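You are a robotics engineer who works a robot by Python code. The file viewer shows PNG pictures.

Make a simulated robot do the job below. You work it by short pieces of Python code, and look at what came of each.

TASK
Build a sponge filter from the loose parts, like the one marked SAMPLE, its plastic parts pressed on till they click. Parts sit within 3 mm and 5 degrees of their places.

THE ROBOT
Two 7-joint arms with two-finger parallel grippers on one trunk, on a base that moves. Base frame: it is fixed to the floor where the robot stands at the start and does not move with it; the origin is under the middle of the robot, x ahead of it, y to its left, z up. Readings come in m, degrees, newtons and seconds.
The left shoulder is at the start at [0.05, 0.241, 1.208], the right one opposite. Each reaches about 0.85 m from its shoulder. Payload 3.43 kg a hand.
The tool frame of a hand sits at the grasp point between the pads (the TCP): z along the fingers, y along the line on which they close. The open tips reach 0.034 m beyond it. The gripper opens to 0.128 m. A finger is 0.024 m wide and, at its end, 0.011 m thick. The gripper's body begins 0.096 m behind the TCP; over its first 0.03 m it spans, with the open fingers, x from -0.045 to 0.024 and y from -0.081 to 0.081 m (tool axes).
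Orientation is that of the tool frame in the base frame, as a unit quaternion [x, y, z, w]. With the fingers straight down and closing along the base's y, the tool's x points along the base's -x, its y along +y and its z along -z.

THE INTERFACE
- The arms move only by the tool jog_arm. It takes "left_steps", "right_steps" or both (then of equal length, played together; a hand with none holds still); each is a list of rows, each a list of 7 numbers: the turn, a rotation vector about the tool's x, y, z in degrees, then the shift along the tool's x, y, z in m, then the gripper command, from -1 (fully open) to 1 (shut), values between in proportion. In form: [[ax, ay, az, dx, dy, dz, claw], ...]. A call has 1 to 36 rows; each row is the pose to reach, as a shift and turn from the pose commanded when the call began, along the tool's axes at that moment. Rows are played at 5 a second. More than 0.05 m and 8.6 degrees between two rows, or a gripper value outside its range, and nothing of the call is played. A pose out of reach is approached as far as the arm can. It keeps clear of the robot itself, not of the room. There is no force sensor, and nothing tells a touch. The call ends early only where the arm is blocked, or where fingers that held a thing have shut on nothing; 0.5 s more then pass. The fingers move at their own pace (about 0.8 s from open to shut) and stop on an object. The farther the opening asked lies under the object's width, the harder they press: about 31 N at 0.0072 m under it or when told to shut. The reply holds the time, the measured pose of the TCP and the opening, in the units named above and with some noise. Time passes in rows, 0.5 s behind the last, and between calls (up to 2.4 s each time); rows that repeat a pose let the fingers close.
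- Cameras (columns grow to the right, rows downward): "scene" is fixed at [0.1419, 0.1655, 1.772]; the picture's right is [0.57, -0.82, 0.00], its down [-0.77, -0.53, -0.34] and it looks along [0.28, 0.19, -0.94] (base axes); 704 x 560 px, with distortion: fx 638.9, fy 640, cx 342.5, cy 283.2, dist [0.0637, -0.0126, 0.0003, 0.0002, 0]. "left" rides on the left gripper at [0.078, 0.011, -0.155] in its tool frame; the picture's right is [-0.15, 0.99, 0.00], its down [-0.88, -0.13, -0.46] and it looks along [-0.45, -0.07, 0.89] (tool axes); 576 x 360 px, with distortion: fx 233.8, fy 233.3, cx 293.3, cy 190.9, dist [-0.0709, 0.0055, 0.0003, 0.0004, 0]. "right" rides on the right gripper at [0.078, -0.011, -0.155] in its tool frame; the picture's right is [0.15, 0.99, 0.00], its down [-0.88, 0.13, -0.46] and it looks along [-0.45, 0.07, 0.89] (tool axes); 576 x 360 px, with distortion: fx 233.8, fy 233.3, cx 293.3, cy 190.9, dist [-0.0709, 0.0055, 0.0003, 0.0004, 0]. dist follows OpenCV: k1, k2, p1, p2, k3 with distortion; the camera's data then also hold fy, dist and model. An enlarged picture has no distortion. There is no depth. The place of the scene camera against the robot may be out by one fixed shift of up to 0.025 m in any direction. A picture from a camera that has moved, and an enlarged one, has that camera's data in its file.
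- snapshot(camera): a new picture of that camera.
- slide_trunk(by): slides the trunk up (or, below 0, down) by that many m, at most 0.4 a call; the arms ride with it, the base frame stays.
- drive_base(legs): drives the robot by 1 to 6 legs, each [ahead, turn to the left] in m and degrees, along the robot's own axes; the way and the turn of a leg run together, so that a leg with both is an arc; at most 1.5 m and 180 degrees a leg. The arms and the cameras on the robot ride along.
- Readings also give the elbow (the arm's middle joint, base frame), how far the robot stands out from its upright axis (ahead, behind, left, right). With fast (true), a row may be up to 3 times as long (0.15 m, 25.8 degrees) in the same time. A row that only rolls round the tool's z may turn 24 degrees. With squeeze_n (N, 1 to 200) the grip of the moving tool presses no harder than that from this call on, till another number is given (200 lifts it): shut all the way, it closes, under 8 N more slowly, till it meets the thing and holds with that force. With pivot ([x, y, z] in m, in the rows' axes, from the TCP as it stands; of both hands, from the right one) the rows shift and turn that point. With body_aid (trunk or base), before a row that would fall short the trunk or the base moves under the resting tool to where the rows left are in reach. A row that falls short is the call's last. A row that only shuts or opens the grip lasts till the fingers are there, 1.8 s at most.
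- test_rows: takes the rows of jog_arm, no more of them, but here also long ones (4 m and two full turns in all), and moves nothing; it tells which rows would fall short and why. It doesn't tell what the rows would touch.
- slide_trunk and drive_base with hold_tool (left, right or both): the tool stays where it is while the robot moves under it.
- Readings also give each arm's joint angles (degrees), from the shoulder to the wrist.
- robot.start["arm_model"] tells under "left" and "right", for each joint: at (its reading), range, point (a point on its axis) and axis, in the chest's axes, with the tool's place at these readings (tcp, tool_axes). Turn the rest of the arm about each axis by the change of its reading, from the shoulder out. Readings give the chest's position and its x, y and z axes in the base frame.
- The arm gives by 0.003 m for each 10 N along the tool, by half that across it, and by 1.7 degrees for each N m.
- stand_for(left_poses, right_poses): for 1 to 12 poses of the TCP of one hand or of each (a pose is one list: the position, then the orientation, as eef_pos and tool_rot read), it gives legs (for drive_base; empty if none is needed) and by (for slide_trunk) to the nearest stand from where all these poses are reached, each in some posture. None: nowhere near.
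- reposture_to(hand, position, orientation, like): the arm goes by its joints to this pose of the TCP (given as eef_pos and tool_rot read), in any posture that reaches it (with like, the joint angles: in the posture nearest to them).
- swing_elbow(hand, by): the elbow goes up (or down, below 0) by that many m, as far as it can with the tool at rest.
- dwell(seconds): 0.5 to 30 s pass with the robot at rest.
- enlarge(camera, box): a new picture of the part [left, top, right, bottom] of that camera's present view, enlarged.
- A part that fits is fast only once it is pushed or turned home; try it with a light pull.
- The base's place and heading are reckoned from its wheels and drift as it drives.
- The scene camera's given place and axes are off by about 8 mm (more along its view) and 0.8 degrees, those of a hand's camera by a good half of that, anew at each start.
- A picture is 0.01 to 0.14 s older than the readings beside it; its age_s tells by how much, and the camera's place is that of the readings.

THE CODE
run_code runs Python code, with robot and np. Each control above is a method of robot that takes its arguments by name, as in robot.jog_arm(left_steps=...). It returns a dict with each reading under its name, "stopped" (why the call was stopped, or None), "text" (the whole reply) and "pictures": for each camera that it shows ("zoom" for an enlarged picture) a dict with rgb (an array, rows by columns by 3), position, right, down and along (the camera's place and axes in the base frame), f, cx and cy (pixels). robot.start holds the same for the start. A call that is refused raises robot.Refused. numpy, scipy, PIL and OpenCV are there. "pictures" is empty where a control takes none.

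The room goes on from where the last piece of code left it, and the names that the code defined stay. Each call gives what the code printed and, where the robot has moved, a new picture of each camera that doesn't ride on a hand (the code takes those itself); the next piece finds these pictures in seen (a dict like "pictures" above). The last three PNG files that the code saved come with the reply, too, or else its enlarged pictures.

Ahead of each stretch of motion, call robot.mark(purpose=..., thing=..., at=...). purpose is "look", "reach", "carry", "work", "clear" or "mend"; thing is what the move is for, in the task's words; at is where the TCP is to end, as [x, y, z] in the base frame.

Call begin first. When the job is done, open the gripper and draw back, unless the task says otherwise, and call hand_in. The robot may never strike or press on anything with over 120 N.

Request:
begin()

```text
The code runs in /workdir/runs/start0.
time_s: 0.0
left_eef_pos: [0.2054, 0.3126, 1.2111]
left_tool_rot: [-0.001, 1.0, -0.001, 0.001]
left_width: 0.1281
left_joint angles: [21.7, 113.9, 27.7, 130.3, -37.6, 107.8, -129.3]
left_elbow: [0.0155, 0.5217, 1.3399]
right_eef_pos: [0.3007, 0.0476, 1.1539]
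right_tool_rot: [0.0, 1.0, 0.0, 0.001]
right_width: 0.128
right_joint angles: [107.0, 2.9, -71.6, 99.8, -69.3, 105.1, -77.5]
right_elbow: [0.3454, -0.2365, 1.302]
trunk travel left (down, up): [-0.379, 0.022]
robot x, y, heading: [0.0001, -0.0017, 0.3]
stands out: [0.408, 0.28, 0.594, 0.3]
chest position: [-0.0001, -0.0004, 1.2087]
chest axes: [[1.0, 0.0, 0.0], [0.0, 1.0, 0.0], [0.0, 0.0, 1.0]]
at 0 s; pictures: scene
```

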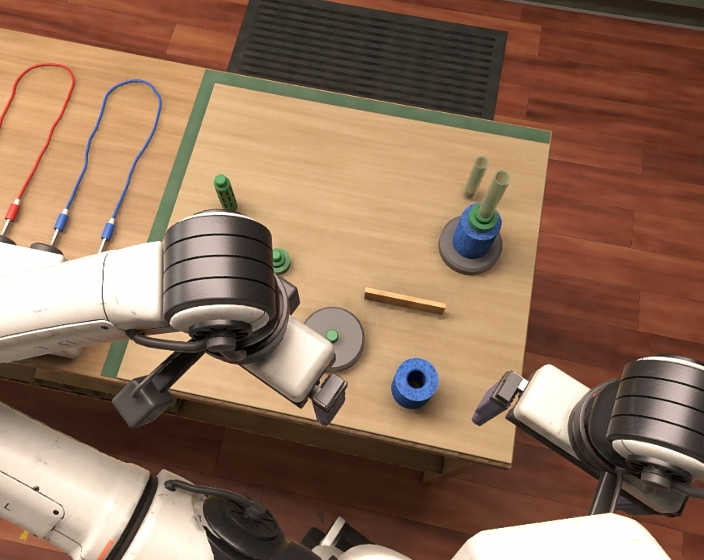

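```python
from PIL import Image
import json
print(robot.start.keys())
for k,v in robot.start.items():
    if k not in('pictures','text'): print(k,v)
p=robot.start['pictures']['scene']
print({k:v for k,v in p.items() if k!='rgb'})
a=robot.enlarge(camera='scene',box=[420,140,560,290])
Image.fromarray(a['pictures']['zoom']['rgb']).save('z1.png')
print({k:v for k,v in a['pictures']['zoom'].items() if k!='rgb'},a['pictures']['zoom']['rgb'].shape)
l=robot.snapshot(camera='left');r=robot.snapshot(camera='right')
Image.fromarray(l['pictures']['left']['rgb']).save('l.png')
Image.fromarray(r['pictures']['right']['rgb']).save('r.png')
```

```text
dict_keys(['stopped', 'text', 'time_s', 'left_eef_pos', 'left_tool_rot', 'left_width', 'left_joint angles', 'left_elbow', 'right_eef_pos', 'right_tool_rot', 'right_width', 'right_joint angles', 'right_elbow', 'trunk travel left (down, up)', 'robot x, y, heading', 'stands out', 'chest position', 'chest axes', 'pictures', 'arm_model'])
stopped None
time_s 0.0
left_eef_pos [0.2054, 0.3126, 1.2111]
left_tool_rot [-0.001, 1.0, -0.001, 0.001]
left_width 0.1281
left_joint angles [21.7, 113.9, 27.7, 130.3, -37.6, 107.8, -129.3]
left_elbow [0.0155, 0.5217, 1.3399]
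right_eef_pos [0.3007, 0.0476, 1.1539]
right_tool_rot [0.0, 1.0, 0.0, 0.001]
right_width 0.128
right_joint angles [107.0, 2.9, -71.6, 99.8, -69.3, 105.1, -77.5]
right_elbow [0.3454, -0.2365, 1.302]
trunk travel left (down, up) [-0.379, 0.022]
robot x, y, heading [0.0001, -0.0017, 0.3]
stands out [0.408, 0.28, 0.594, 0.3]
chest position [-0.0001, -0.0004, 1.2087]
chest axes [[1.0, 0.0, 0.0], [0.0, 1.0, 0.0], [0.0, 0.0, 1.0]]
arm_model {'left': {'at': [21.71, 113.86, 27.68, 130.29, -37.64, 107.8, -129.33], 'range': [[-66.0, 170.0], [-23.0, 147.0], [-147.0, 147.0], [2.0, 144.0], [-164.0, 164.0], [-115.0, 115.0], [-172.0, 172.0]], 'point': [[0.05, 0.1767, 0.0], [0.05, 0.2411, 0.0], [0.0361, 0.3262, 0.035], [0.0169, 0.5209, 0.131], [0.0813, 0.4619, 0.1756], [0.2046, 0.312, 0.2384], [0.2047, 0.3119, 0.1834]], 'axis': [[0.0, -1.0, 0.0], [0.9291, 0.0, 0.3699], [0.1496, -0.9145, -0.3758], [0.7312, 0.3582, -0.5806], [-0.6044, 0.7347, -0.3079], [0.7722, 0.6354, 0.0005], [-0.0018, 0.0014, 1.0]], 'slides': [False, False, False, False, False, False, False], 'tcp': [0.205, 0.3117, 0.0024], 'tool_axes': [[-1.0, -0.0021, -0.0018], [-0.0021, 1.0, -0.0014], [0.0018, -0.0014, -1.0]]}, 'right': {'at': [106.99, 2.87, -71.61, 99.85, -69.28, 105.15, -77.48], 'range': [[-66.0, 170.0], [-23.0, 147.0], [-147.0, 147.0], [2.0, 144.0], [-164.0, 164.0], [-115.0, 115.0], [-172.0, 172.0]], 'point': [[0.05, -0.1768, 0.0], [0.05, -0.2412, 0.0], [0.1388, -0.2458, 0.0271], [0.3452, -0.2377, 0.0968], [0.3437, -0.145, 0.1287], [0.301, 0.0473, 0.1819], [0.301, 0.0473, 0.1269]], 'axis': [[0.0, -1.0, 0.0], [0.2922, 0.0, -0.9564], [0.9552, -0.05, 0.2919], [-0.2924, -0.315, 0.9029], [-0.2094, 0.9424, 0.261], [-0.9762, -0.217, 0.0], [0.0001, -0.0004, -1.0]], 'slides': [False, False, False, False, False, False, False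], 'tcp': [0.301, 0.0472, -0.0541], 'tool_axes': [[-1.0, -0.0002, -0.0001], [-0.0002, 1.0, -0.0004], [0.0001, -0.0004, -1.0]]}}
{'position': array([0.1419, 0.1655, 1.772 ]), 'right': array([ 0.5673, -0.8235,  0.    ]), 'down': array([-0.7742, -0.5333, -0.3408]), 'along': array([ 0.2807,  0.1933, -0.9401]), 'f': 638.9, 'cx': 342.5, 'cy': 283.2, 'fy': 640.0, 'dist': array([ 0.0637, -0.0126,  0.0003,  0.0002,  0.    ]), 'model': 'radial', 'age_s': 0.025}
{'position': array([0.1419, 0.1655, 1.772 ]), 'right': array([ 0.5673, -0.8235,  0.    ]), 'down': array([-0.7742, -0.5333, -0.3408]), 'along': array([ 0.2807,  0.1933, -0.9401]), 'f': 2411.4, 'cx': -201.2, 'cy': 537.4, 'age_s': 0.025} (563, 704, 3)
at 0 s; pictures: z1.png, l.png, r.png
```

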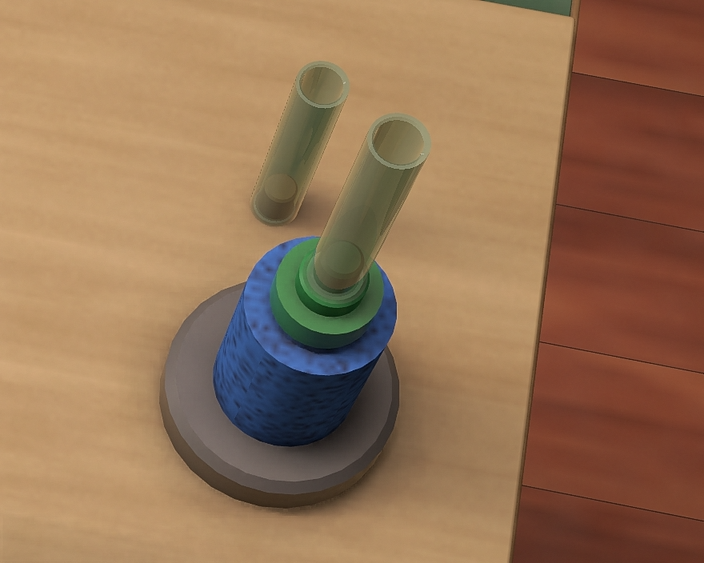

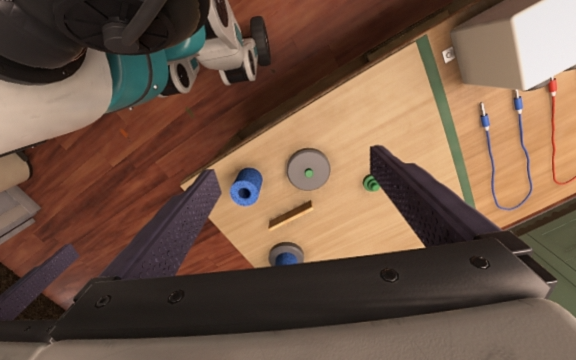

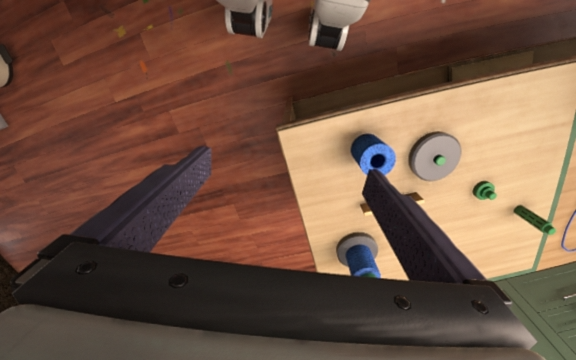

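```python
Z={}
def zoom(cam,box,name):
    a=robot.enlarge(camera=cam,box=box)
    p=a['pictures']['zoom']; Z[name]=p
    Image.fromarray(p['rgb']).save(name+'.png')
    print(name,{k:v for k,v in p.items() if k!='rgb'},p['rgb'].shape)
    return p
zoom('scene',[170,160,290,260],'s_str')
zoom('scene',[295,275,455,415],'s_base')
zoom('scene',[240,220,340,300],'s_cap')
L0=l['pictures']['left'];R0=r['pictures']['right']
for p in (L0,R0):print({k:v for k,v in p.items() if k!='rgb'})
```

```text
s_str {'position': array([0.1419, 0.1655, 1.772 ]), 'right': array([ 0.5673, -0.8235,  0.    ]), 'down': array([-0.7742, -0.5333, -0.3408]), 'along': array([ 0.2807,  0.1933, -0.9401]), 'f': 3612.3, 'cx': 985.3, 'cy': 693.5, 'age_s': 0.025} (563, 704, 3)
s_base {'position': array([0.1419, 0.1655, 1.772 ]), 'right': array([ 0.5673, -0.8235,  0.    ]), 'down': array([-0.7742, -0.5333, -0.3408]), 'along': array([ 0.2807,  0.1933, -0.9401]), 'f': 2582.3, 'cx': 221.1, 'cy': 32.9, 'age_s': 0.025} (563, 704, 3)
s_cap {'position': array([0.1419, 0.1655, 1.772 ]), 'right': array([ 0.5673, -0.8235,  0.    ]), 'down': array([-0.7742, -0.5333, -0.3408]), 'along': array([ 0.2807,  0.1933, -0.9401]), 'f': 4504.4, 'cx': 721.6, 'cy': 444.7, 'age_s': 0.025} (563, 704, 3)
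{'position': array([0.1275, 0.3226, 1.3668]), 'right': array([ 0.1437,  0.9896, -0.0021]), 'down': array([ 0.8804, -0.1269,  0.4569]), 'along': array([ 0.4519, -0.0675, -0.8895]), 'f': 233.8, 'cx': 293.3, 'cy': 190.9, 'fy': 233.3, 'dist': array([-0.0709,  0.0055,  0.0003,  0.0004,  0.    ]), 'model': 'radial', 'age_s': 0.042}
{'position': array([0.2246, 0.0351, 1.3106]), 'right': array([-1.468e-01,  9.892e-01,  1.000e-04]), 'down': array([0.8801, 0.1306, 0.4564]), 'along': array([ 0.4515,  0.0671, -0.8897]), 'f': 233.8, 'cx': 293.3, 'cy': 190.9, 'fy': 233.3, 'dist': array([-0.0709,  0.0055,  0.0003,  0.0004,  0.    ]), 'model': 'radial', 'age_s': 0.04}
at 0 s; pictures: s_str.png, s_base.png, s_cap.png
```

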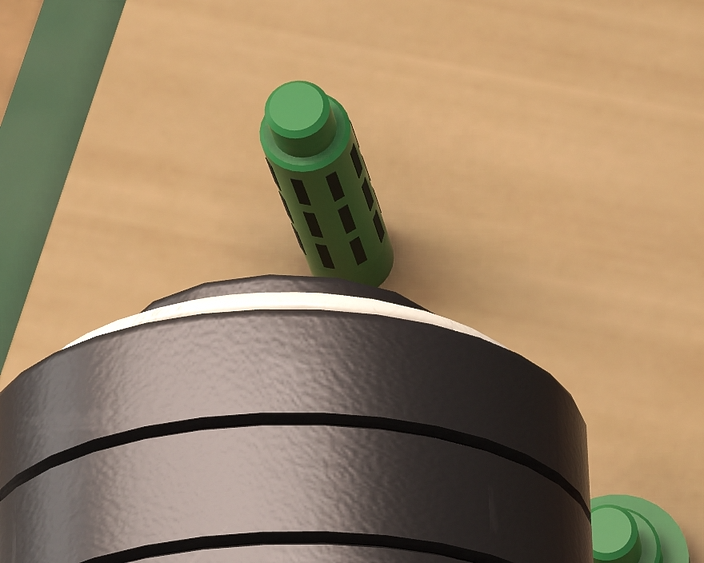

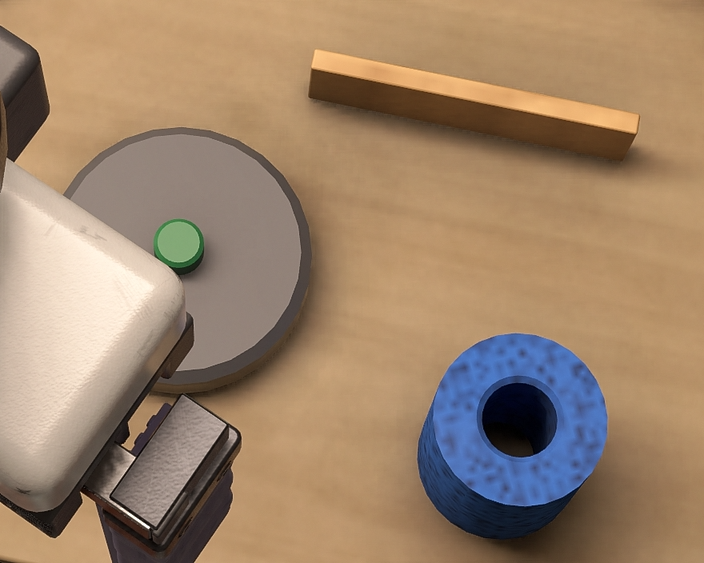

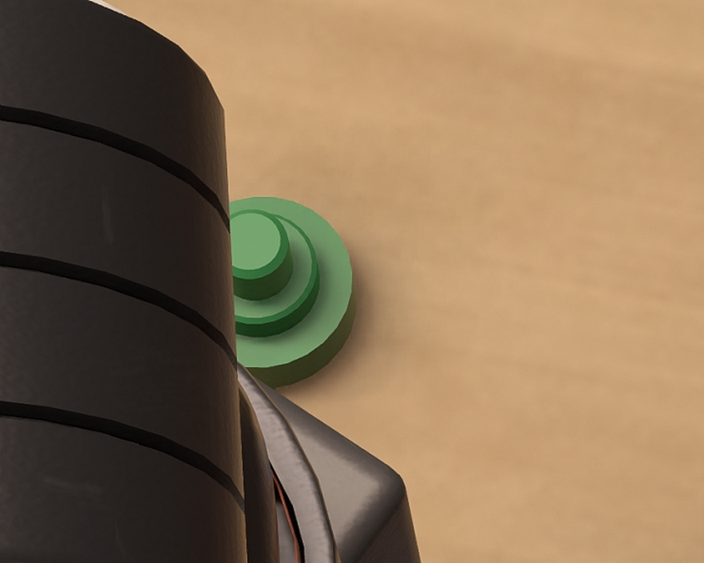

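```python
zoom('right',[462,170,566,240],'r_cap')
zoom('right',[345,120,470,198],'r_base')
zoom('left',[225,140,390,245],'l_base')
```

```text
r_cap {'position': array([0.2246, 0.0351, 1.3106]), 'right': array([-1.468e-01,  9.892e-01,  1.000e-04]), 'down': array([0.8801, 0.1306, 0.4564]), 'along': array([ 0.4515,  0.0671, -0.8897]), 'f': 1038.1, 'cx': -778.0, 'cy': 109.3, 'age_s': 0.04} (358, 576, 3)
r_base {'position': array([0.2246, 0.0351, 1.3106]), 'right': array([-1.468e-01,  9.892e-01,  1.000e-04]), 'down': array([0.8801, 0.1306, 0.4564]), 'along': array([ 0.4515,  0.0671, -0.8897]), 'f': 1007.1, 'cx': -223.5, 'cy': 324.2, 'age_s': 0.04} (358, 576, 3)
l_base {'position': array([0.1275, 0.3226, 1.3668]), 'right': array([ 0.1437,  0.9896, -0.0021]), 'down': array([ 0.8804, -0.1269,  0.4569]), 'along': array([ 0.4519, -0.0675, -0.8895]), 'f': 783.9, 'cx': 238.9, 'cy': 173.8, 'age_s': 0.042} (358, 576, 3)
at 0 s; pictures: r_cap.png, r_base.png, l_base.png
```

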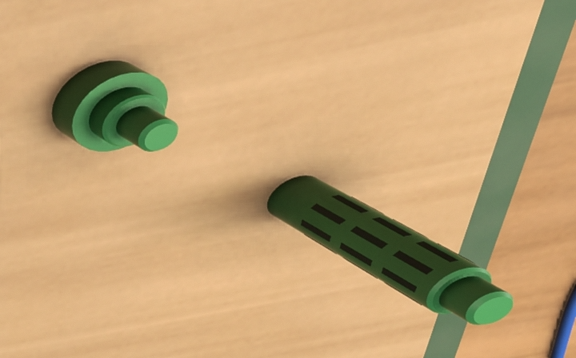

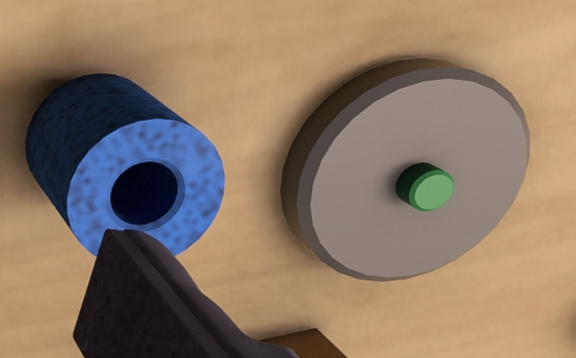

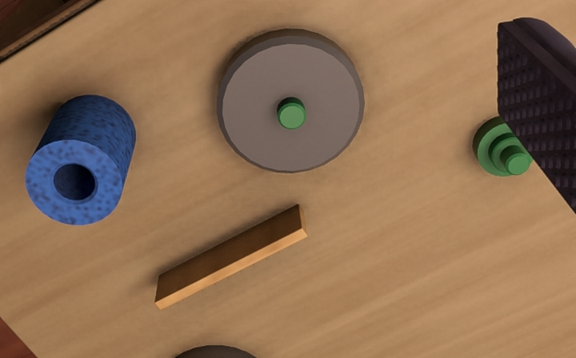

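```python
import cv2
from scipy.spatial.transform import Rotation as Rot
from scipy.optimize import least_squares
def ray(p,uv):
    uv=np.array(uv,float)
    if 'dist' in p:
        K=np.array([[p['f'],0,p['cx']],[0,p['fy'],p['cy']],[0,0,1]])
        x,y=cv2.undistortPoints(uv.reshape(1,1,2),K,np.array(p['dist']))[0,0]
    else:
        x=(uv[0]-p['cx'])/p['f'];y=(uv[1]-p['cy'])/p['f']
    d=p['right']*x+p['down']*y+p['along']
    return np.array(p['position']),d/np.linalg.norm(d)
def proj(p,X):
    X=np.atleast_2d(X)-p['position']
    x=X@p['right']/(X@p['along']);y=X@p['down']/(X@p['along'])
    if 'dist' in p:
        k1,k2,p1,p2,k3=p['dist'];r2=x*x+y*y;s=1+k1*r2+k2*r2*r2
        x,y=x*s+2*p1*x*y+p2*(r2+2*x*x),y*s+p1*(r2+2*y*y)+2*p2*x*y
        return np.c_[p['f']*x+p['cx'],p['fy']*y+p['cy']]
    return np.c_[p['f']*x+p['cx'],p['f']*y+p['cy']]
def tri(obs):
    A=np.zeros((3,3));b=np.zeros(3);rs=[ray(*o) for o in obs]
    for o,d in rs:
        M=np.eye(3)-np.outer(d,d);A+=M;b+=M@o
    X=np.linalg.solve(A,b)
    return X,[round(1000*np.linalg.norm(np.cross(X-o,d)),1) for o,d in rs]
def onz(p,uv,z):
    o,d=ray(p,uv);return o+d*(z-o[2])/d[2]
np.set_printoptions(precision=4,suppress=True)
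F={'pin':[('s_base',(178.5,241)),('r_base',(432,190)),('l_base',(291,115))],
'sponge':[('s_base',(519,418)),('r_base',(146,193)),('l_base',(74,182))],
'cap':[('s_cap',(254,240)),('r_cap',(159,136)),('l_base',(517,163))],
'str':[('s_str',(297.5,106)),('r_cap',(490,308))]}
for k,v in F.items():
    o=[(Z[n],uv) for n,uv in v]
    print(k,tri(o))
    if len(o)==3: print('   hands',tri(o[1:]),'s-r',tri(o[:2]),'s-l',tri(o[::2]))
S0=robot.start['pictures']['scene']
print('corner',tri([(S0,(511,464)),(L0,(181,185)),(R0,(277,128))]))
zoom('scene',[350,260,460,340],'s_sign')
zoom('scene',[430,150,540,240],'s_tube')
zoom('scene',[420,190,530,280],'s_samp')
```

```text
pin (array([0.3242, 0.3201, 0.9142]), [np.float64(9.7), np.float64(3.5), np.float64(6.9)])
   hands (array([0.3241, 0.3267, 0.9102]), [np.float64(1.1), np.float64(1.1)]) s-r (array([0.32  , 0.3067, 0.9386]), [np.float64(1.9), np.float64(1.9)]) s-l (array([0.3417, 0.3236, 0.8593]), [np.float64(4.3), np.float64(4.3)])
sponge (array([0.3321, 0.188 , 0.9501]), [np.float64(7.0), np.float64(3.7), np.float64(3.9)])
   hands (array([0.3316, 0.192 , 0.9495]), [np.float64(0.7), np.float64(0.7)]) s-r (array([0.3259, 0.1808, 0.9756]), [np.float64(1.4), np.float64(1.4)]) s-l (array([0.341 , 0.1829, 0.9246]), [np.float64(2.2), np.float64(2.2)])
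cap (array([0.3736, 0.4542, 0.9252]), [np.float64(11.5), np.float64(2.6), np.float64(9.9)])
   hands (array([0.3762, 0.4666, 0.9161]), [np.float64(1.8), np.float64(1.8)]) s-r (array([0.3694, 0.4368, 0.9448]), [np.float64(2.3), np.float64(2.3)]) s-l (array([0.3899, 0.4665, 0.8838]), [np.float64(9.4), np.float64(9.4)])
str (array([0.402 , 0.5503, 0.9931]), [np.float64(2.7), np.float64(2.7)])
corner (array([0.3255, 0.0177, 0.8669]), [np.float64(2.5), np.float64(1.5), np.float64(3.3)])
s_sign {'position': array([0.1419, 0.1655, 1.772 ]), 'right': array([ 0.5673, -0.8235,  0.    ]), 'down': array([-0.7742, -0.5333, -0.3408]), 'along': array([ 0.2807,  0.1933, -0.9401]), 'f': 4099.1, 'cx': -48.4, 'cy': 174.1, 'age_s': 0.025} (563, 704, 3)
s_tube {'position': array([0.1419, 0.1655, 1.772 ]), 'right': array([ 0.5673, -0.8235,  0.    ]), 'down': array([-0.7742, -0.5333, -0.3408]), 'along': array([ 0.2807,  0.1933, -0.9401]), 'f': 4016.9, 'cx': -539.0, 'cy': 832.8, 'age_s': 0.025} (563, 704, 3)
s_samp {'position': array([0.1419, 0.1655, 1.772 ]), 'right': array([ 0.5673, -0.8235,  0.    ]), 'down': array([-0.7742, -0.5333, -0.3408]), 'along': array([ 0.2807,  0.1933, -0.9401]), 'f': 4013.3, 'cx': -476.7, 'cy': 582.9, 'age_s': 0.025} (563, 704, 3)
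at 0 s; pictures: s_sign.png, s_tube.png, s_samp.png
```

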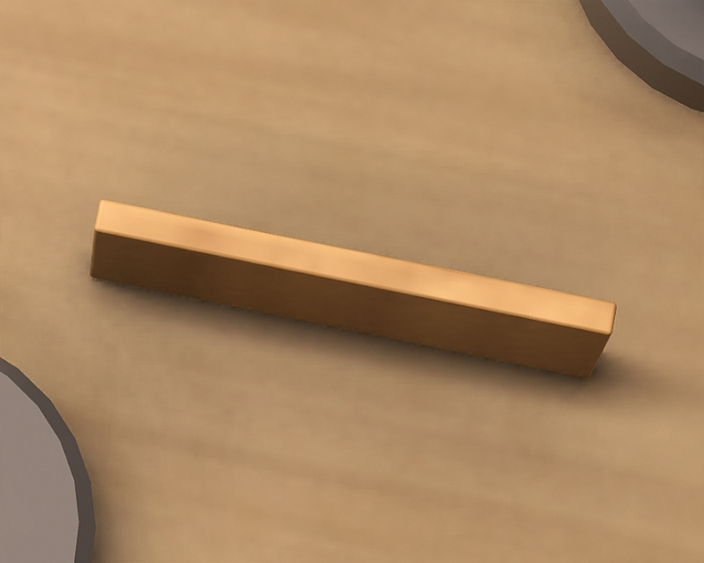

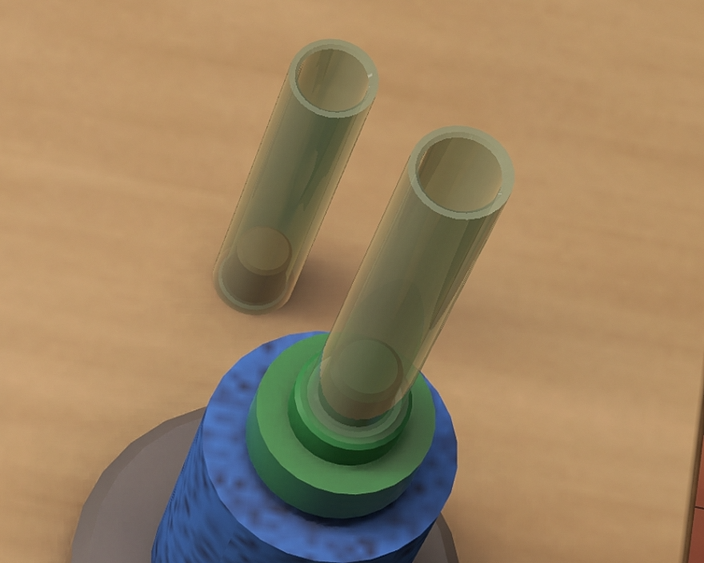

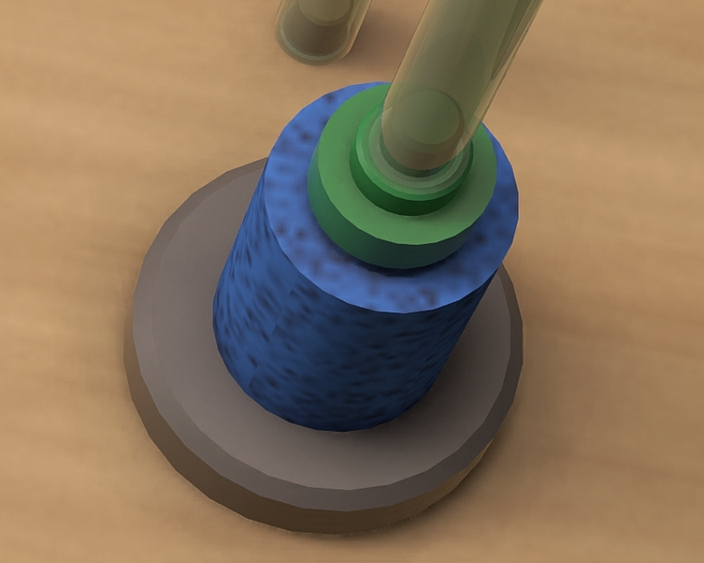

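```python
from scipy import ndimage as ndi
def snap(cam):
    a=robot.snapshot(camera=cam);p=a['pictures'][cam];p['cam']=cam;p['read']={k:v for k,v in a.items() if k not in('pictures',)};return p
def zuv(cam,uv,fac=6):
    W,H=(704,560) if cam=='scene' else (576,360)
    w,h=W/fac/2,H/fac/2
    u=min(max(uv[0],w),W-w);v=min(max(uv[1],h),H-h)
    a=robot.enlarge(camera=cam,box=[int(round(u-w)),int(round(v-h)),int(round(u+w)),int(round(v+h))])
    p=a['pictures']['zoom'];p['cam']=cam;p['read']={k:v for k,v in a.items() if k not in('pictures',)};return p
def mosaic(ims,name,cols=2):
    ims=[i['rgb'] if isinstance(i,dict) else i for i in ims]
    h=max(i.shape[0] for i in ims);w=max(i.shape[1] for i in ims)
    rows=(len(ims)+cols-1)//cols
    M=np.zeros((rows*h,cols*w,3),np.uint8)
    for k,i in enumerate(ims):M[k//cols*h:k//cols*h+i.shape[0],k%cols*w:k%cols*w+i.shape[1]]=i
    Image.fromarray(M).save(name+'.png')
for i in range(4):
    p=snap('left');print(p['position'],p['right'],p['along'])
print(p['read'])
Z['lf1']=zuv('left',(205,190));Z['lf2']=zuv('left',(385,165))
Z['rf1']=zuv('right',(200,165));Z['rf2']=zuv('right',(380,188))
mosaic([Z[k] for k in('lf1','lf2','rf1','rf2')],'m')
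```

```text
[0.1275 0.3226 1.3668] [ 0.1437  0.9896 -0.0021] [ 0.4519 -0.0675 -0.8895]
[0.1275 0.3226 1.3668] [ 0.1437  0.9896 -0.0021] [ 0.4519 -0.0675 -0.8895]
[0.1275 0.3226 1.3668] [ 0.1437  0.9896 -0.0021] [ 0.4519 -0.0675 -0.8895]
[0.1275 0.3226 1.3668] [ 0.1437  0.9896 -0.0021] [ 0.4519 -0.0675 -0.8895]
{'stopped': None, 'text': 'taken', 'taken': ''}
at 0 s; pictures: m.png
```

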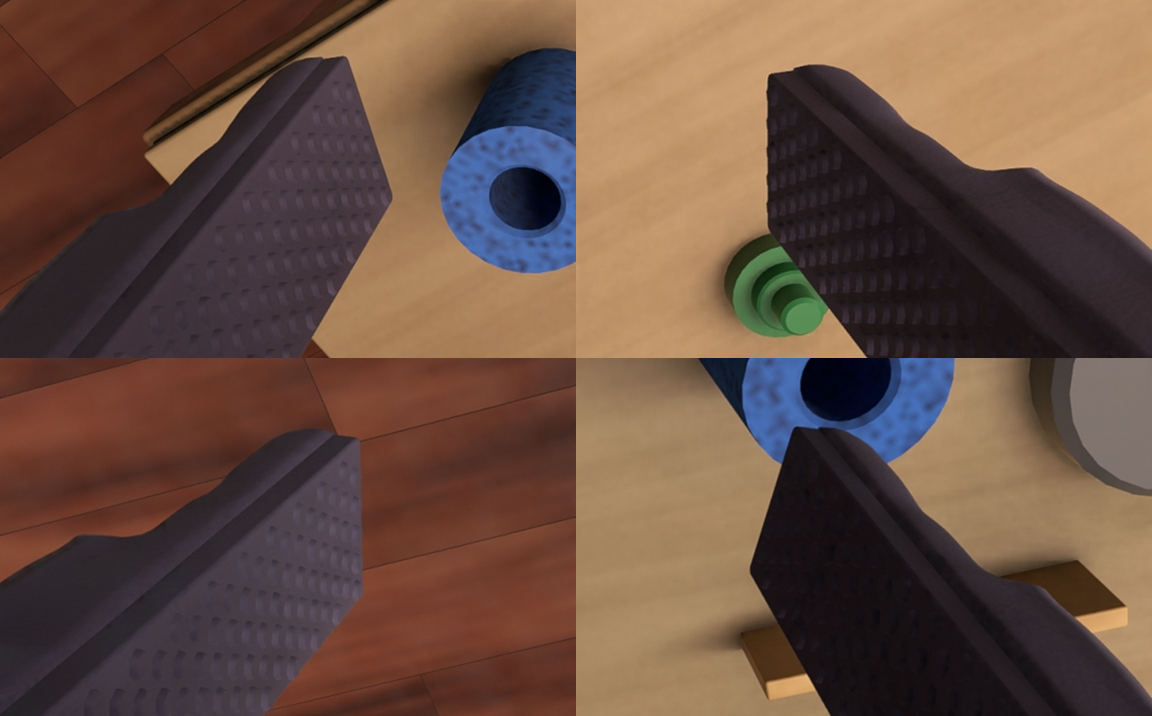

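```python
st=robot.start
def pose(rd,h): return np.array(rd[h+'_eef_pos']),Rot.from_quat(rd[h+'_tool_rot']).as_matrix()
tips={'left':[('lf1',(346,57),(.012,-.064,.034)),('lf1',(392.5,198),(-.012,-.064,.034)),('lf2',(193,73),(.012,.064,.034)),('lf2',(192,226),(-.012,.064,.034))],
'right':[('rf1',(360,80),(.012,-.064,.034)),('rf1',(363,238),(-.012,-.064,.034)),('rf2',(218,69),(.012,.064,.034)),('rf2',(174,213),(-.012,.064,.034))]}
for h in tips:
    t,R=pose(st,h)
    p=Z[tips[h][0][0]]
    print(h,'cam in tool',R.T@(p['position']-t),R.T@p['right'],R.T@p['down'],R.T@p['along'])
    for n,uv,X in tips[h]:
        o,d=ray(Z[n],uv);o=R.T@(o-t);d=R.T@d
        print(n,uv,proj(Z[n],t+R@np.array(X)),o+d*(.034-o[2])/d[2])
# shared features
for n,cam,uv in [('s_pin','scene',(335,338)),('s_spo','scene',(415,382)),('s_cp','scene',(280,262)),('s_st','scene',(225,192)),
 ('l_pin','left',(309,170)),('l_spo','left',(247,187)),('r_pin','right',(436,157)),('r_spo','right',(373,155)),('r_cp','right',(486,190)),('r_st','right',(530,219))]:
    Z[n]=zuv(cam,uv)
mosaic([Z[k] for k in('s_pin','s_spo','s_cp','s_st')],'m1')
mosaic([Z[k] for k in('l_pin','l_spo','r_pin','r_spo','r_cp','r_st')],'m2')
```

```text
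left cam in tool [ 0.0776  0.0098 -0.1559] [-0.1457  0.9893  0.0004] [-0.8811 -0.1296 -0.4549] [-0.45   -0.0666  0.8905]
lf1 (346, 57) [[387.9399  58.1145]] [ 0.0131 -0.0702  0.034 ]
lf1 (392.5, 198) [[431.2089 197.8188]] [-0.0111 -0.0701  0.034 ]
lf2 (193, 73) [[183.8348  87.4543]] [0.014  0.0653 0.034 ]
lf2 (192, 226) [[183.8049 238.4614]] [-0.0101  0.0652  0.034 ]
right cam in tool [ 0.0758 -0.0125 -0.1569] [ 0.1468  0.9892 -0.0004] [-0.881   0.1306 -0.4546] [-0.4497  0.0671  0.8906]
rf1 (360, 80) [[421.9634  76.8434]] [ 0.0102 -0.0729  0.034 ]
rf1 (363, 238) [[420.7633 227.8126]] [-0.015  -0.0728  0.034 ]
rf2 (218, 69) [[215.6862  59.7962]] [0.0106 0.0648 0.034 ]
rf2 (174, 213) [[171.2684 200.2569]] [-0.0142  0.0651  0.034 ]
at 0 s; pictures: m1.png, m2.png
```

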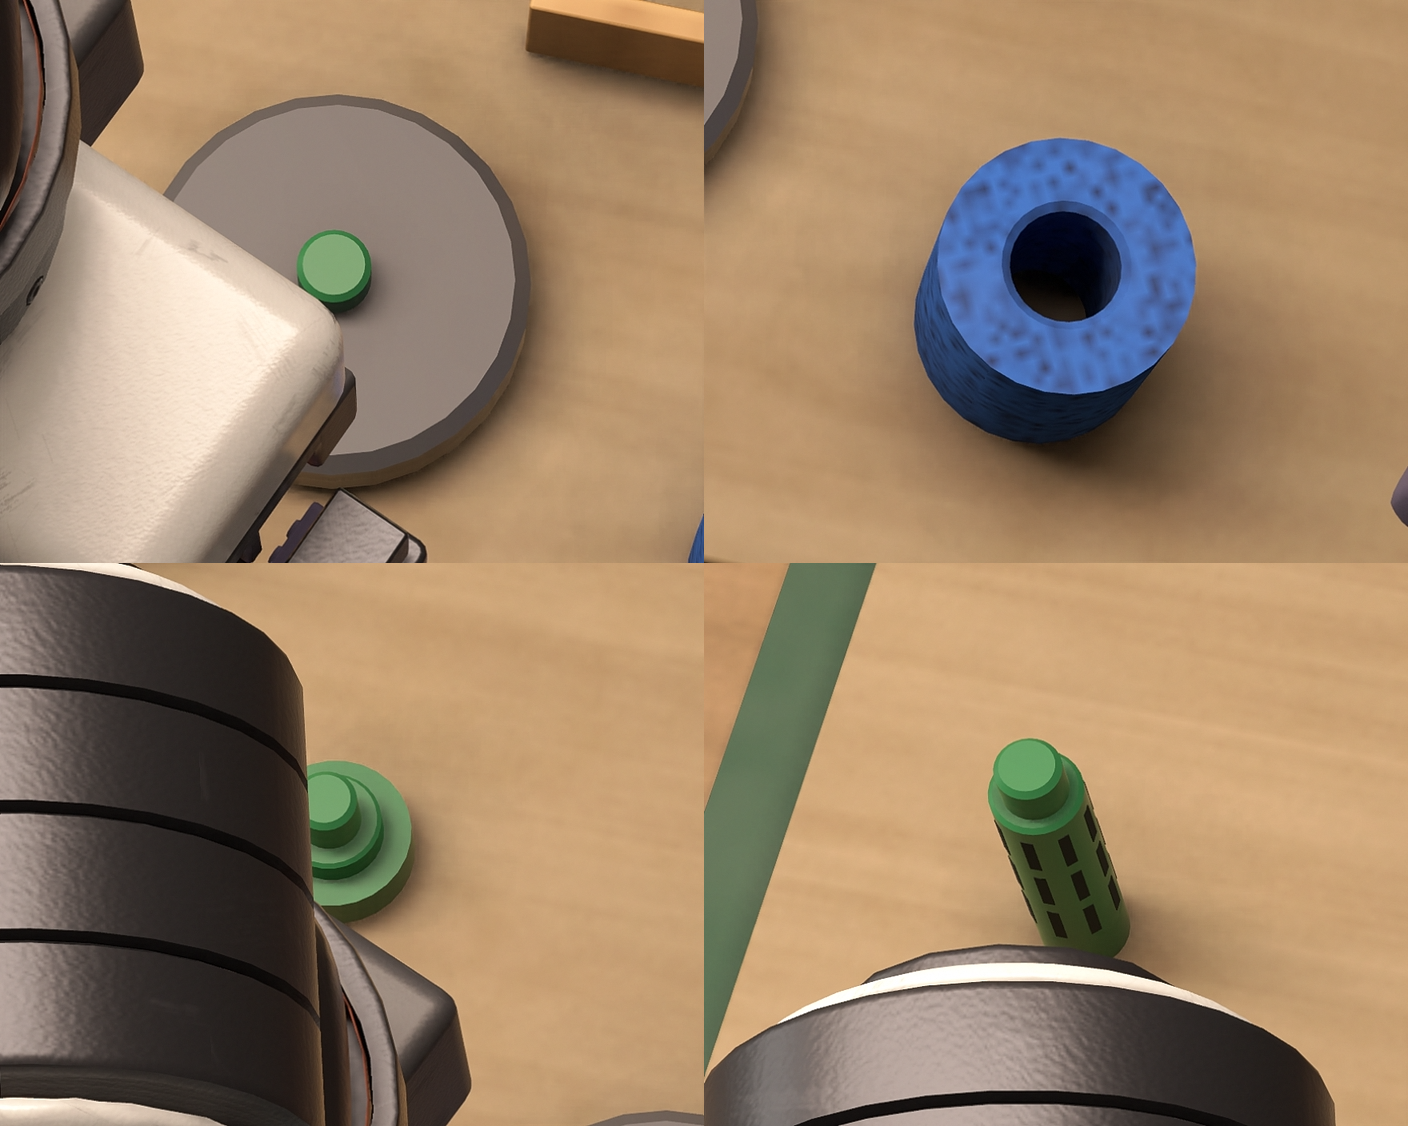

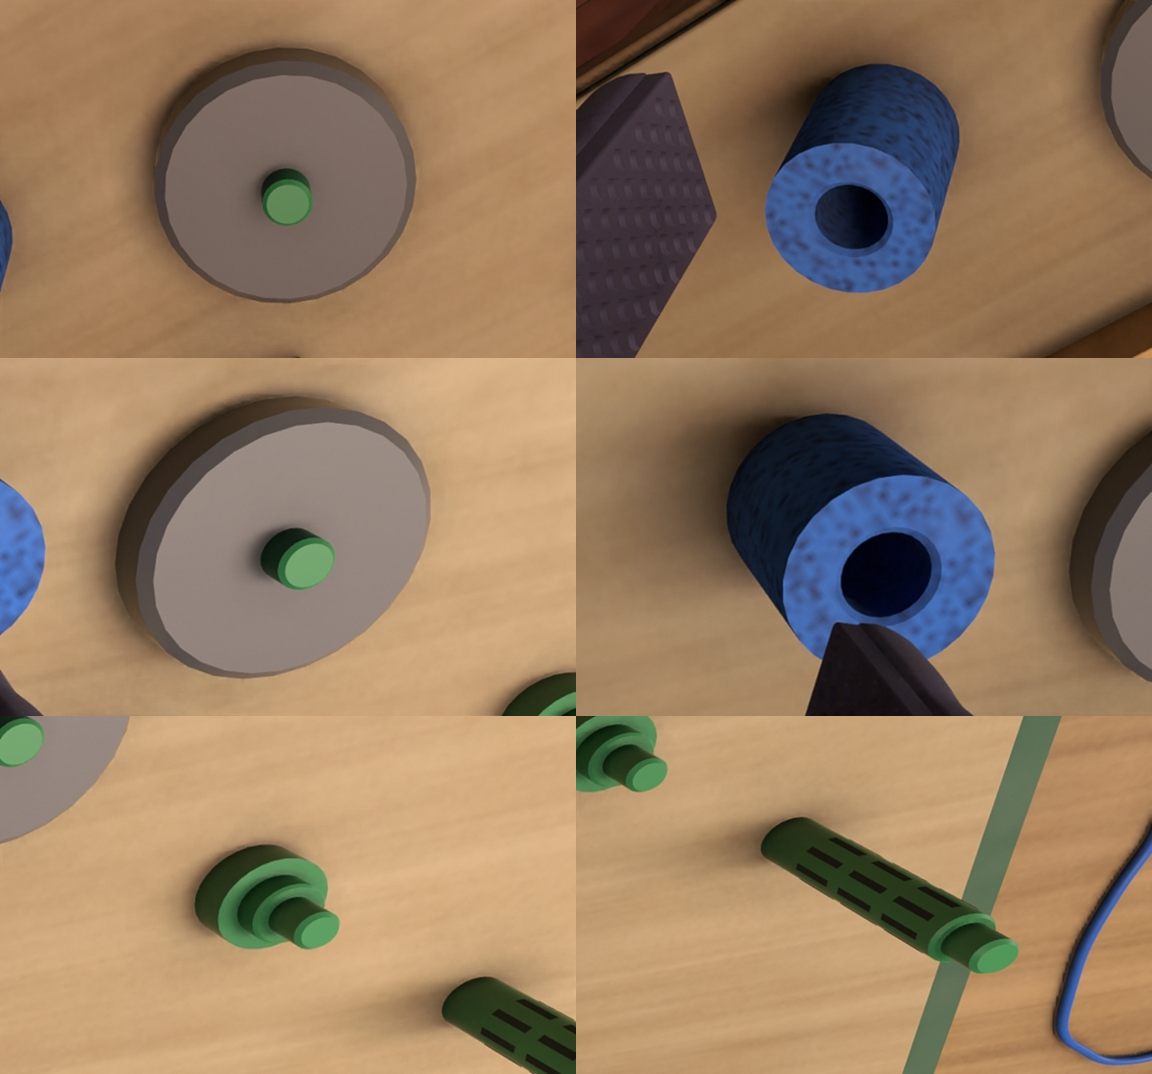

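```python
CAL={c:np.zeros(6) for c in('scene','left','right')}
def camM(p,cal=None):
    c=CAL[p['cam']] if cal is None else cal
    R=np.c_[p['right'],p['down'],p['along']]
    U,_,V=np.linalg.svd(R);R=U@V
    return np.array(p['position'])+R@c[:3],R@Rot.from_rotvec(c[3:]).as_matrix()
def cor(p,cal=None):
    o,R=camM(p,cal);q=dict(p);q['position']=o;q['right'],q['down'],q['along']=R.T;return q
def rays(p,uv,cal=None):
    uv=np.atleast_2d(np.array(uv,float));o,R=camM(p,cal)
    if 'dist' in p:
        K=np.array([[p['f'],0,p['cx']],[0,p['fy'],p['cy']],[0,0,1]])
        xy=cv2.undistortPoints(uv.reshape(-1,1,2),K,np.array(p['dist']))[:,0]
    else: xy=(uv-[p['cx'],p['cy']])/p['f']
    d=np.c_[xy,np.ones(len(xy))]@R.T
    return o,d/np.linalg.norm(d,axis=1)[:,None]
def hit(p,uv,z,cal=None):
    o,d=rays(p,uv,cal);return o+d*((z-o[2])/d[:,2])[:,None]
def circ(c,r,ang): return np.array(c)+r*np.c_[np.cos(ang),np.sin(ang),0*ang]
def edges(p,c,r,w=4,ang=None,thr=3):
    if ang is None: ang=np.linspace(0,2*np.pi,72,endpoint=False)
    q=cor(p);P=proj(q,circ(c,r,ang));T=proj(q,circ(c,r,ang+.01))-P
    N=np.c_[T[:,1],-T[:,0]];N/=np.linalg.norm(N,axis=1)[:,None]
    s=np.arange(-w-.5,w+.51,.25);im=ndi.gaussian_filter(p['rgb'].astype(float),(.7,.7,0));out=[]
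    H,W=im.shape[:2]
    for a,n in zip(P,N):
        S=a+s[:,None]*n
        if S.min()<1 or S[:,0].max()>W-2 or S[:,1].max()>H-2: continue
        v=np.stack([ndi.map_coordinates(im[...,k],[S[:,1],S[:,0]],order=1) for k in range(3)],1)
        g=np.linalg.norm(v[4:]-v[:-4],axis=1);i=g.argmax()
        if g[i]>thr and 0<i<len(g)-1: out.append(S[i+2])
    return np.array(out)
def fitc(p,uv,z,r,ws=(5,3,2),ang=None,fixr=False):
    c=hit(p,uv,z)[0] if len(uv)==2 else np.array(uv,float)
    for w in ws:
        E=edges(p,c,r,w,ang);X=hit(p,E,z)[:,:2]
        px=np.linalg.norm(c-p['position'])/p['f']
        f=lambda v:(np.linalg.norm(X-v[:2],axis=1)-(r if fixr else v[2]))/px
        s=least_squares(f,[c[0],c[1],r],loss='cauchy',f_scale=.6,x_scale=1e-3)
        c=np.r_[s.x[:2],z];r=r if fixr else s.x[2]
    ok=abs(s.fun)<1.2
    return c,r,E[ok],ok.mean()
def draw(p,cs=(),pts=()):
    im=p['rgb'].copy();q=cor(p)
    for c,r in cs:
        for u in proj(q,circ(c,r,np.linspace(0,2*np.pi,48,endpoint=False))):
            if 0<=u[0]<im.shape[1]-1 and 0<=u[1]<im.shape[0]-1: cv2.circle(im,(int(round(u[0])),int(round(u[1]))),0,(255,0,0),-1)
    for u in pts: cv2.circle(im,(int(round(u[0])),int(round(u[1]))),1,(255,255,0),-1)
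    return im
for k,p in Z.items(): p['cam']={'s':'scene','l':'left','r':'right'}[k[0]]
S0['cam']='scene';L0['cam']='left';R0['cam']='right'
OBS=[]
lst=[('s_pin',(333,262),'base','pin',.91,.0068),('l_pin',(288,203),'base','pin',.91,.0068),('r_pin',(308,207),'base','pin',.91,.0068),
('s_pin',(336,277),'base','top',.895,.042),('l_pin',(285,190),'base','top',.895,.042),('r_pin',(286,194),'base','top',.895,.042),
('s_spo',(362,264),'spo','top',.95,.0285),('l_spo',(276,219),'spo','top',.95,.0285),('r_spo',(310,220),'spo','top',.95,.0285),
('s_cp',(324,235),'cap','pin',.917,.0068),('lf2',(224,317),'cap','pin',.917,.0068),('r_cp',(319,214),'cap','pin',.917,.0068),
('s_st',(322,202),'str','pin',.975,.0068),('r_st',(419,240),'str','pin',.975,.0068)]
ims=[]
for n,uv,part,f,z,r in lst:
    c,r,E,q=fitc(Z[n],uv,z,r);print(n,part,f,c,round(r*1000,2),len(E),round(q,2))
    OBS.append((Z[n],part,f,E));ims.append(cv2.resize(draw(Z[n],[(c,r)],E),None,fx=.65,fy=.65,interpolation=cv2.INTER_AREA))
mosaic(ims,'m',3)
```

```text
s_pin base pin [0.3278 0.3114 0.91  ] 7.28 72 1.0
l_pin base pin [0.3243 0.3268 0.91  ] 7.53 67 1.0
r_pin base pin [0.326  0.3286 0.91  ] 7.84 65 0.94
s_pin base top [0.3284 0.3121 0.895 ] 42.73 52 0.95
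l_pin base top [0.3256 0.3267 0.895 ] 44.3 72 1.0
Traceback (most recent call last):
  File "code7", line 61, in <module>
    c,r,E,q=fitc(Z[n],uv,z,r);print(n,part,f,c,round(r*1000,2),len(E),round(q,2))
            ~~~~^^^^^^^^^^^^^
  File "code7", line 37, in fitc
    E=edges(p,c,r,w,ang);X=hit(p,E,z)[:,:2]
                           ~~~^^^^^^^
  File "code7", line 19, in hit
    o,d=rays(p,uv,cal);return o+d*((z-o[2])/d[:,2])[:,None]
        ~~~~^^^^^^^^^^
  File "code7", line 15, in rays
    else: xy=(uv-[p['cx'],p['cy']])/p['f']
              ~~^~~~~~~~~~~~~~~~~~
ValueError: operands could not be broadcast together with shapes (1,0) (2,)
at 0 s; pictures: none, as the robot has not moved
```

```python
OBS=[]
lst=[('s_pin',(333,262),'base','pin',.91,.0073),('l_pin',(288,203),'base','pin',.91,.0075),('r_pin',(308,207),'base','pin',.91,.0078),
('s_pin',(336,277),'base','top',.895,.0427),('l_pin',(285,190),'base','top',.895,.0443),('r_pin',(280,198),'base','top',.895,.0452),
('s_spo',(362,264),'spo','top',.95,.0275),('l_spo',(276,219),'spo','top',.95,.0285),('r_spo',(310,220),'spo','top',.95,.029),
('s_cp',(324,235),'cap','pin',.917,.0068),('lf2',(224,317),'cap','pin',.917,.0068),('r_cp',(319,214),'cap','pin',.917,.0068),
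('s_st',(322,202),'str','pin',.975,.007),('r_st',(419,240),'str','pin',.975,.0075)]
ims=[]
for n,uv,part,f,z,r in lst:
    try:c,r,E,q=fitc(Z[n],uv,z,r,ws=(8,4,2) if r>.02 else (4,3,2))
    except Exception as e: print(n,'fail');continue
    print(n,part,f,c,round(r*1000,2),len(E),round(q,2))
    OBS.append((Z[n],part,f,E));ims.append(cv2.resize(draw(Z[n],[(c,r)],E),(460,368 if n[0]=='s' else 286),interpolation=cv2.INTER_AREA))
mosaic(ims,'m',3)
```

```text
s_pin base pin [0.3278 0.3114 0.91  ] 7.28 72 1.0
l_pin base pin [0.3243 0.3268 0.91  ] 7.52 65 1.0
r_pin base pin [0.326  0.3286 0.91  ] 7.84 65 0.94
s_pin base top [0.3284 0.3121 0.895 ] 42.73 54 0.98
l_pin base top [0.3266 0.3269 0.895 ] 45.13 43 0.81
r_pin base top [0.3267 0.3306 0.895 ] 44.98 62 0.91
s_spo spo top [0.3333 0.1807 0.95  ] 27.97 71 1.0
l_spo spo top [0.3316 0.1915 0.95  ] 29.08 71 0.99
r_spo spo top [0.3329 0.1919 0.95  ] 29.33 59 1.0
s_cp cap pin [0.3788 0.4464 0.917 ] 6.25 56 0.95
lf2 cap pin [0.3756 0.4666 0.917 ] 6.67 64 0.94
r_cp cap pin [0.3781 0.4679 0.917 ] 6.56 62 1.0
s_st str pin [0.4108 0.5597 0.975 ] 6.98 59 0.91
r_st str pin [0.409  0.5788 0.975 ] 8.51 67 0.96
at 0 s; pictures: m.png
```

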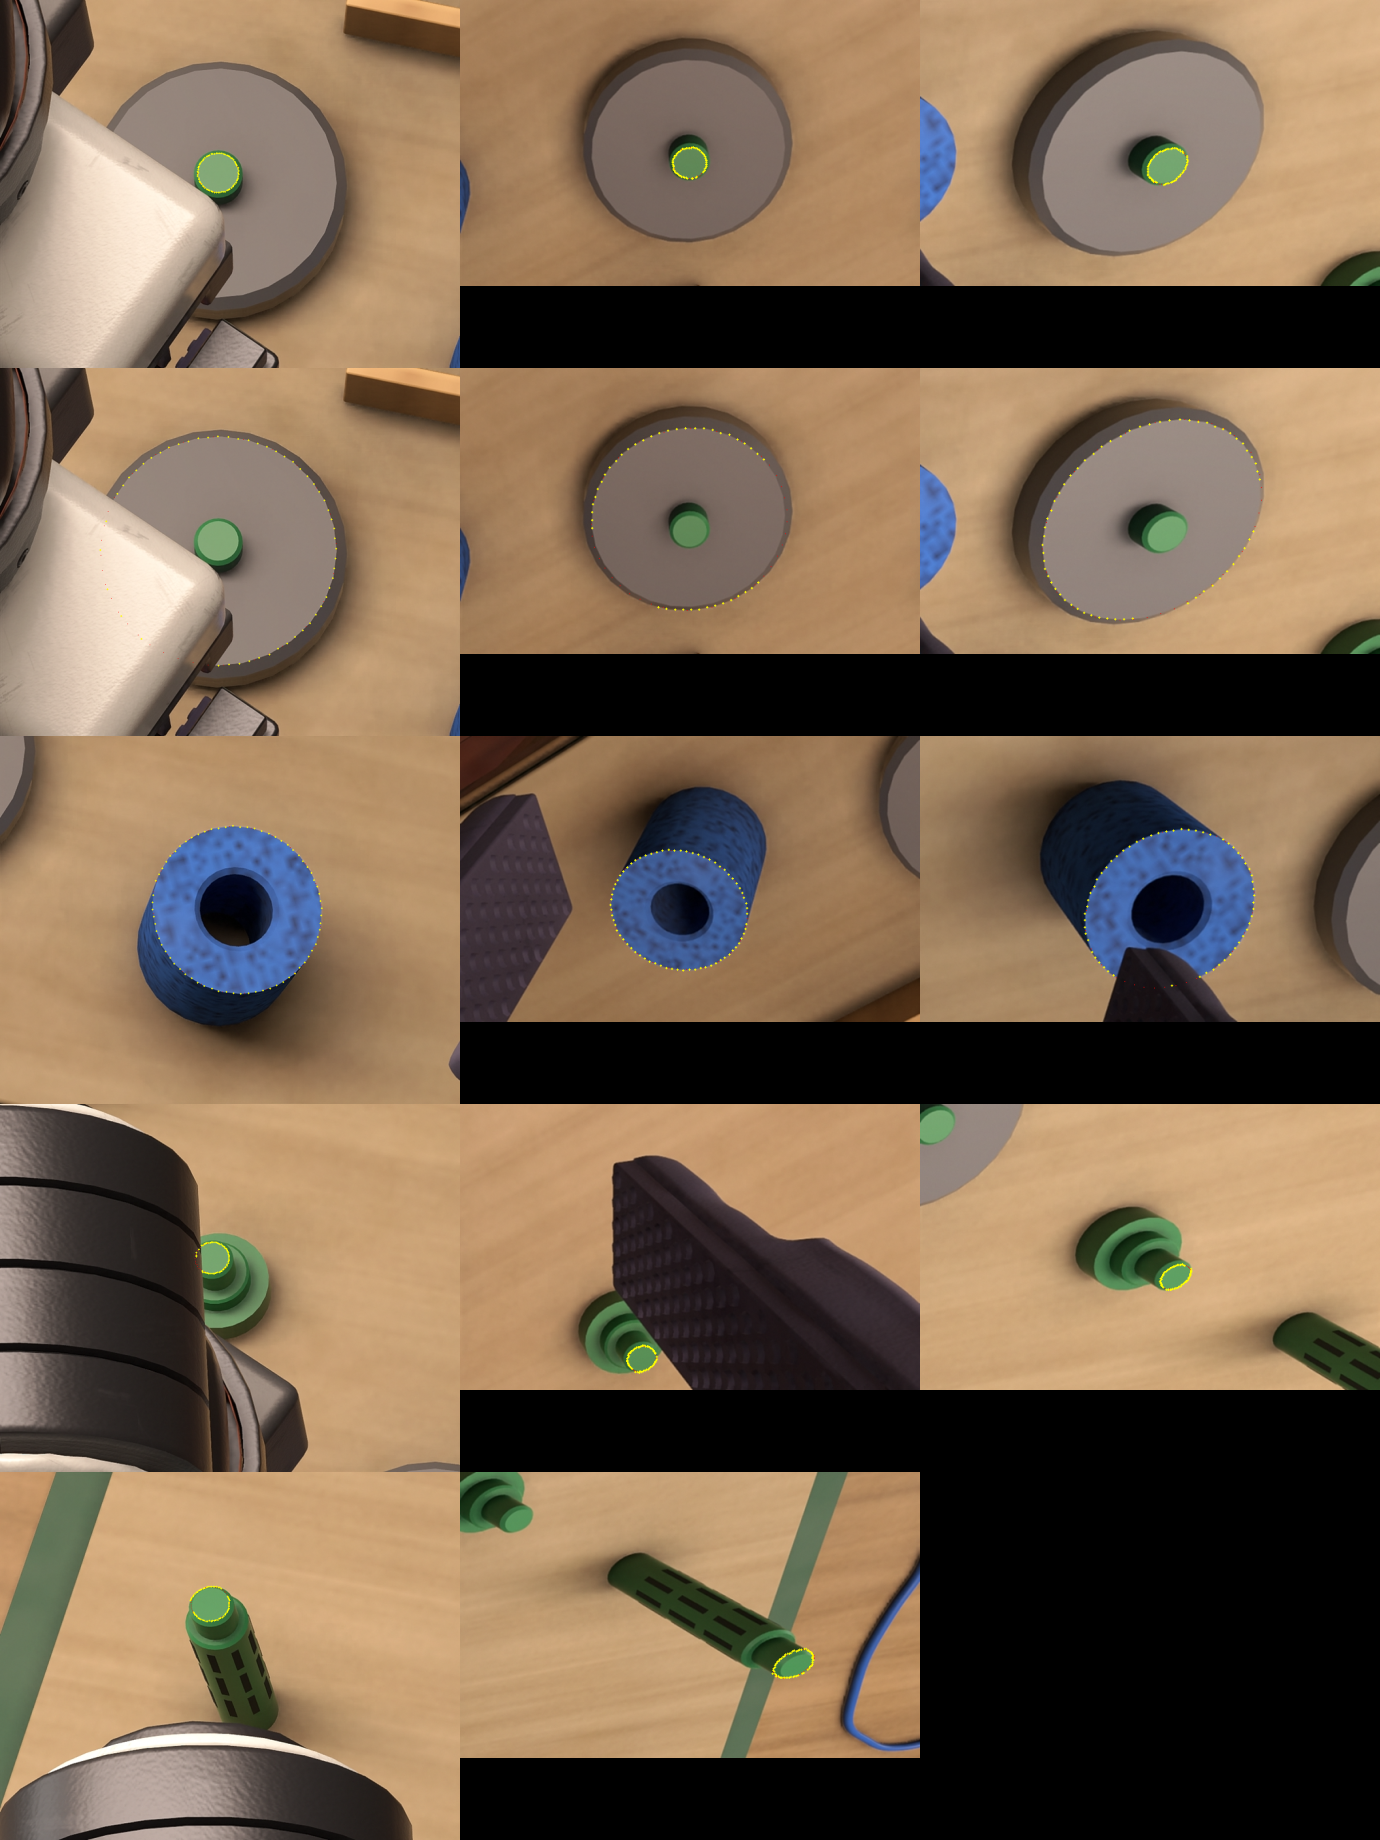

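```python
def edges(p,c,r,w=4,ang=None,thr=3,first=False):
    if ang is None: ang=np.linspace(0,2*np.pi,72,endpoint=False)
    q=cor(p);P=proj(q,circ(c,r,ang));T=proj(q,circ(c,r,ang+.01))-P
    N=np.c_[T[:,1],-T[:,0]];N/=np.linalg.norm(N,axis=1)[:,None]
    N*=np.sign(((P-proj(q,c))*N).sum(1))[:,None]
    s=np.arange(-w-.5,w+.51,.25);im=ndi.gaussian_filter(p['rgb'].astype(float),(.6,.6,0));out=[]
    H,W=im.shape[:2]
    for a,n in zip(P,N):
        S=a+s[:,None]*n
        if S.min()<1 or S[:,0].max()>W-2 or S[:,1].max()>H-2: continue
        v=np.stack([ndi.map_coordinates(im[...,k],[S[:,1],S[:,0]],order=1) for k in range(3)],1)
        g=np.linalg.norm(v[4:]-v[:-4],axis=1);i=g.argmax()
        if first:
            g=-(v[4:]-v[:-4]).sum(1)/1.7   # darkening outward
            c_=[j for j in range(1,len(g)-1) if g[j]>max(thr,4) and g[j]>=g[max(0,j-3):j+4].max()]
            if not c_: continue
            i=c_[0]
        if g[i]>thr and 0<i<len(g)-1: out.append(S[i+2])
    return np.array(out)
def fitc(p,uv,z,r,ws=(5,3,2),ang=None,fixr=False,first=False):
    c=hit(p,uv,z)[0] if len(uv)==2 else np.array(uv,float)
    for w in ws:
        E=edges(p,c,r,w,ang,first=first);X=hit(p,E,z)[:,:2]
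        px=np.linalg.norm(c-p['position'])/p['f']
        f=lambda v:(np.linalg.norm(X-v[:2],axis=1)-(r if fixr else v[2]))/px
        s=least_squares(f,[c[0],c[1],r],loss='soft_l1',f_scale=.6,x_scale=1e-3)
        s=least_squares(f,s.x,loss='cauchy',f_scale=.6,x_scale=1e-3)
        c=np.r_[s.x[:2],z];r=r if fixr else s.x[2]
    ok=abs(s.fun)<1.2
    return c,r,E[ok],ok.mean()
OBS=[]
for n,uv,part,f,z,r in lst:
    c,r,E,q=fitc(Z[n],uv,z,r,ws=(8,4,3) if r>.02 else (5,3,3),first=part!='spo')
    print(n,part,f,c,round(r*1000,2),len(E),round(q,2))
    OBS.append((Z[n],part,f,E))
for n,cam,uv in [('s_co','scene',(511,464)),('r_co','right',(277,128)),('l_bar','left',(291,214)),('s_t1','scene',(110,377)),('l_t1','left',(422,38)),('s_t2','scene',(207,72)),('r_t2','right',(533,270))]:
    Z[n]=zuv(cam,uv)
mosaic([Z[k] for k in('s_co','s_t1','s_t2','r_co','l_t1','r_t2','l_bar')],'m',2)
```

```text
s_pin base pin [0.3278 0.3114 0.91  ] 7.28 72 1.0
l_pin base pin [0.3243 0.3268 0.91  ] 7.53 72 1.0
r_pin base pin [0.3258 0.3282 0.91  ] 7.57 69 1.0
s_pin base top [0.3284 0.3121 0.895 ] 42.73 52 0.95
l_pin base top [0.3256 0.3268 0.895 ] 44.28 72 1.0
r_pin base top [0.3266 0.3303 0.895 ] 44.75 61 1.0
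s_spo spo top [0.3333 0.1807 0.95  ] 27.97 70 0.99
l_spo spo top [0.3316 0.1915 0.95  ] 29.07 70 0.99
r_spo spo top [0.3329 0.1919 0.95  ] 29.33 59 0.97
s_cp cap pin [0.3789 0.4464 0.917 ] 6.22 55 0.77
lf2 cap pin [0.3752 0.4664 0.917 ] 6.43 56 1.0
r_cp cap pin [0.378  0.4678 0.917 ] 6.5 39 1.0
s_st str pin [0.4106 0.5594 0.975 ] 6.71 72 1.0
r_st str pin [0.4098 0.5811 0.975 ] 6.9 33 1.0
at 0 s; pictures: none, as the robot has not moved
```

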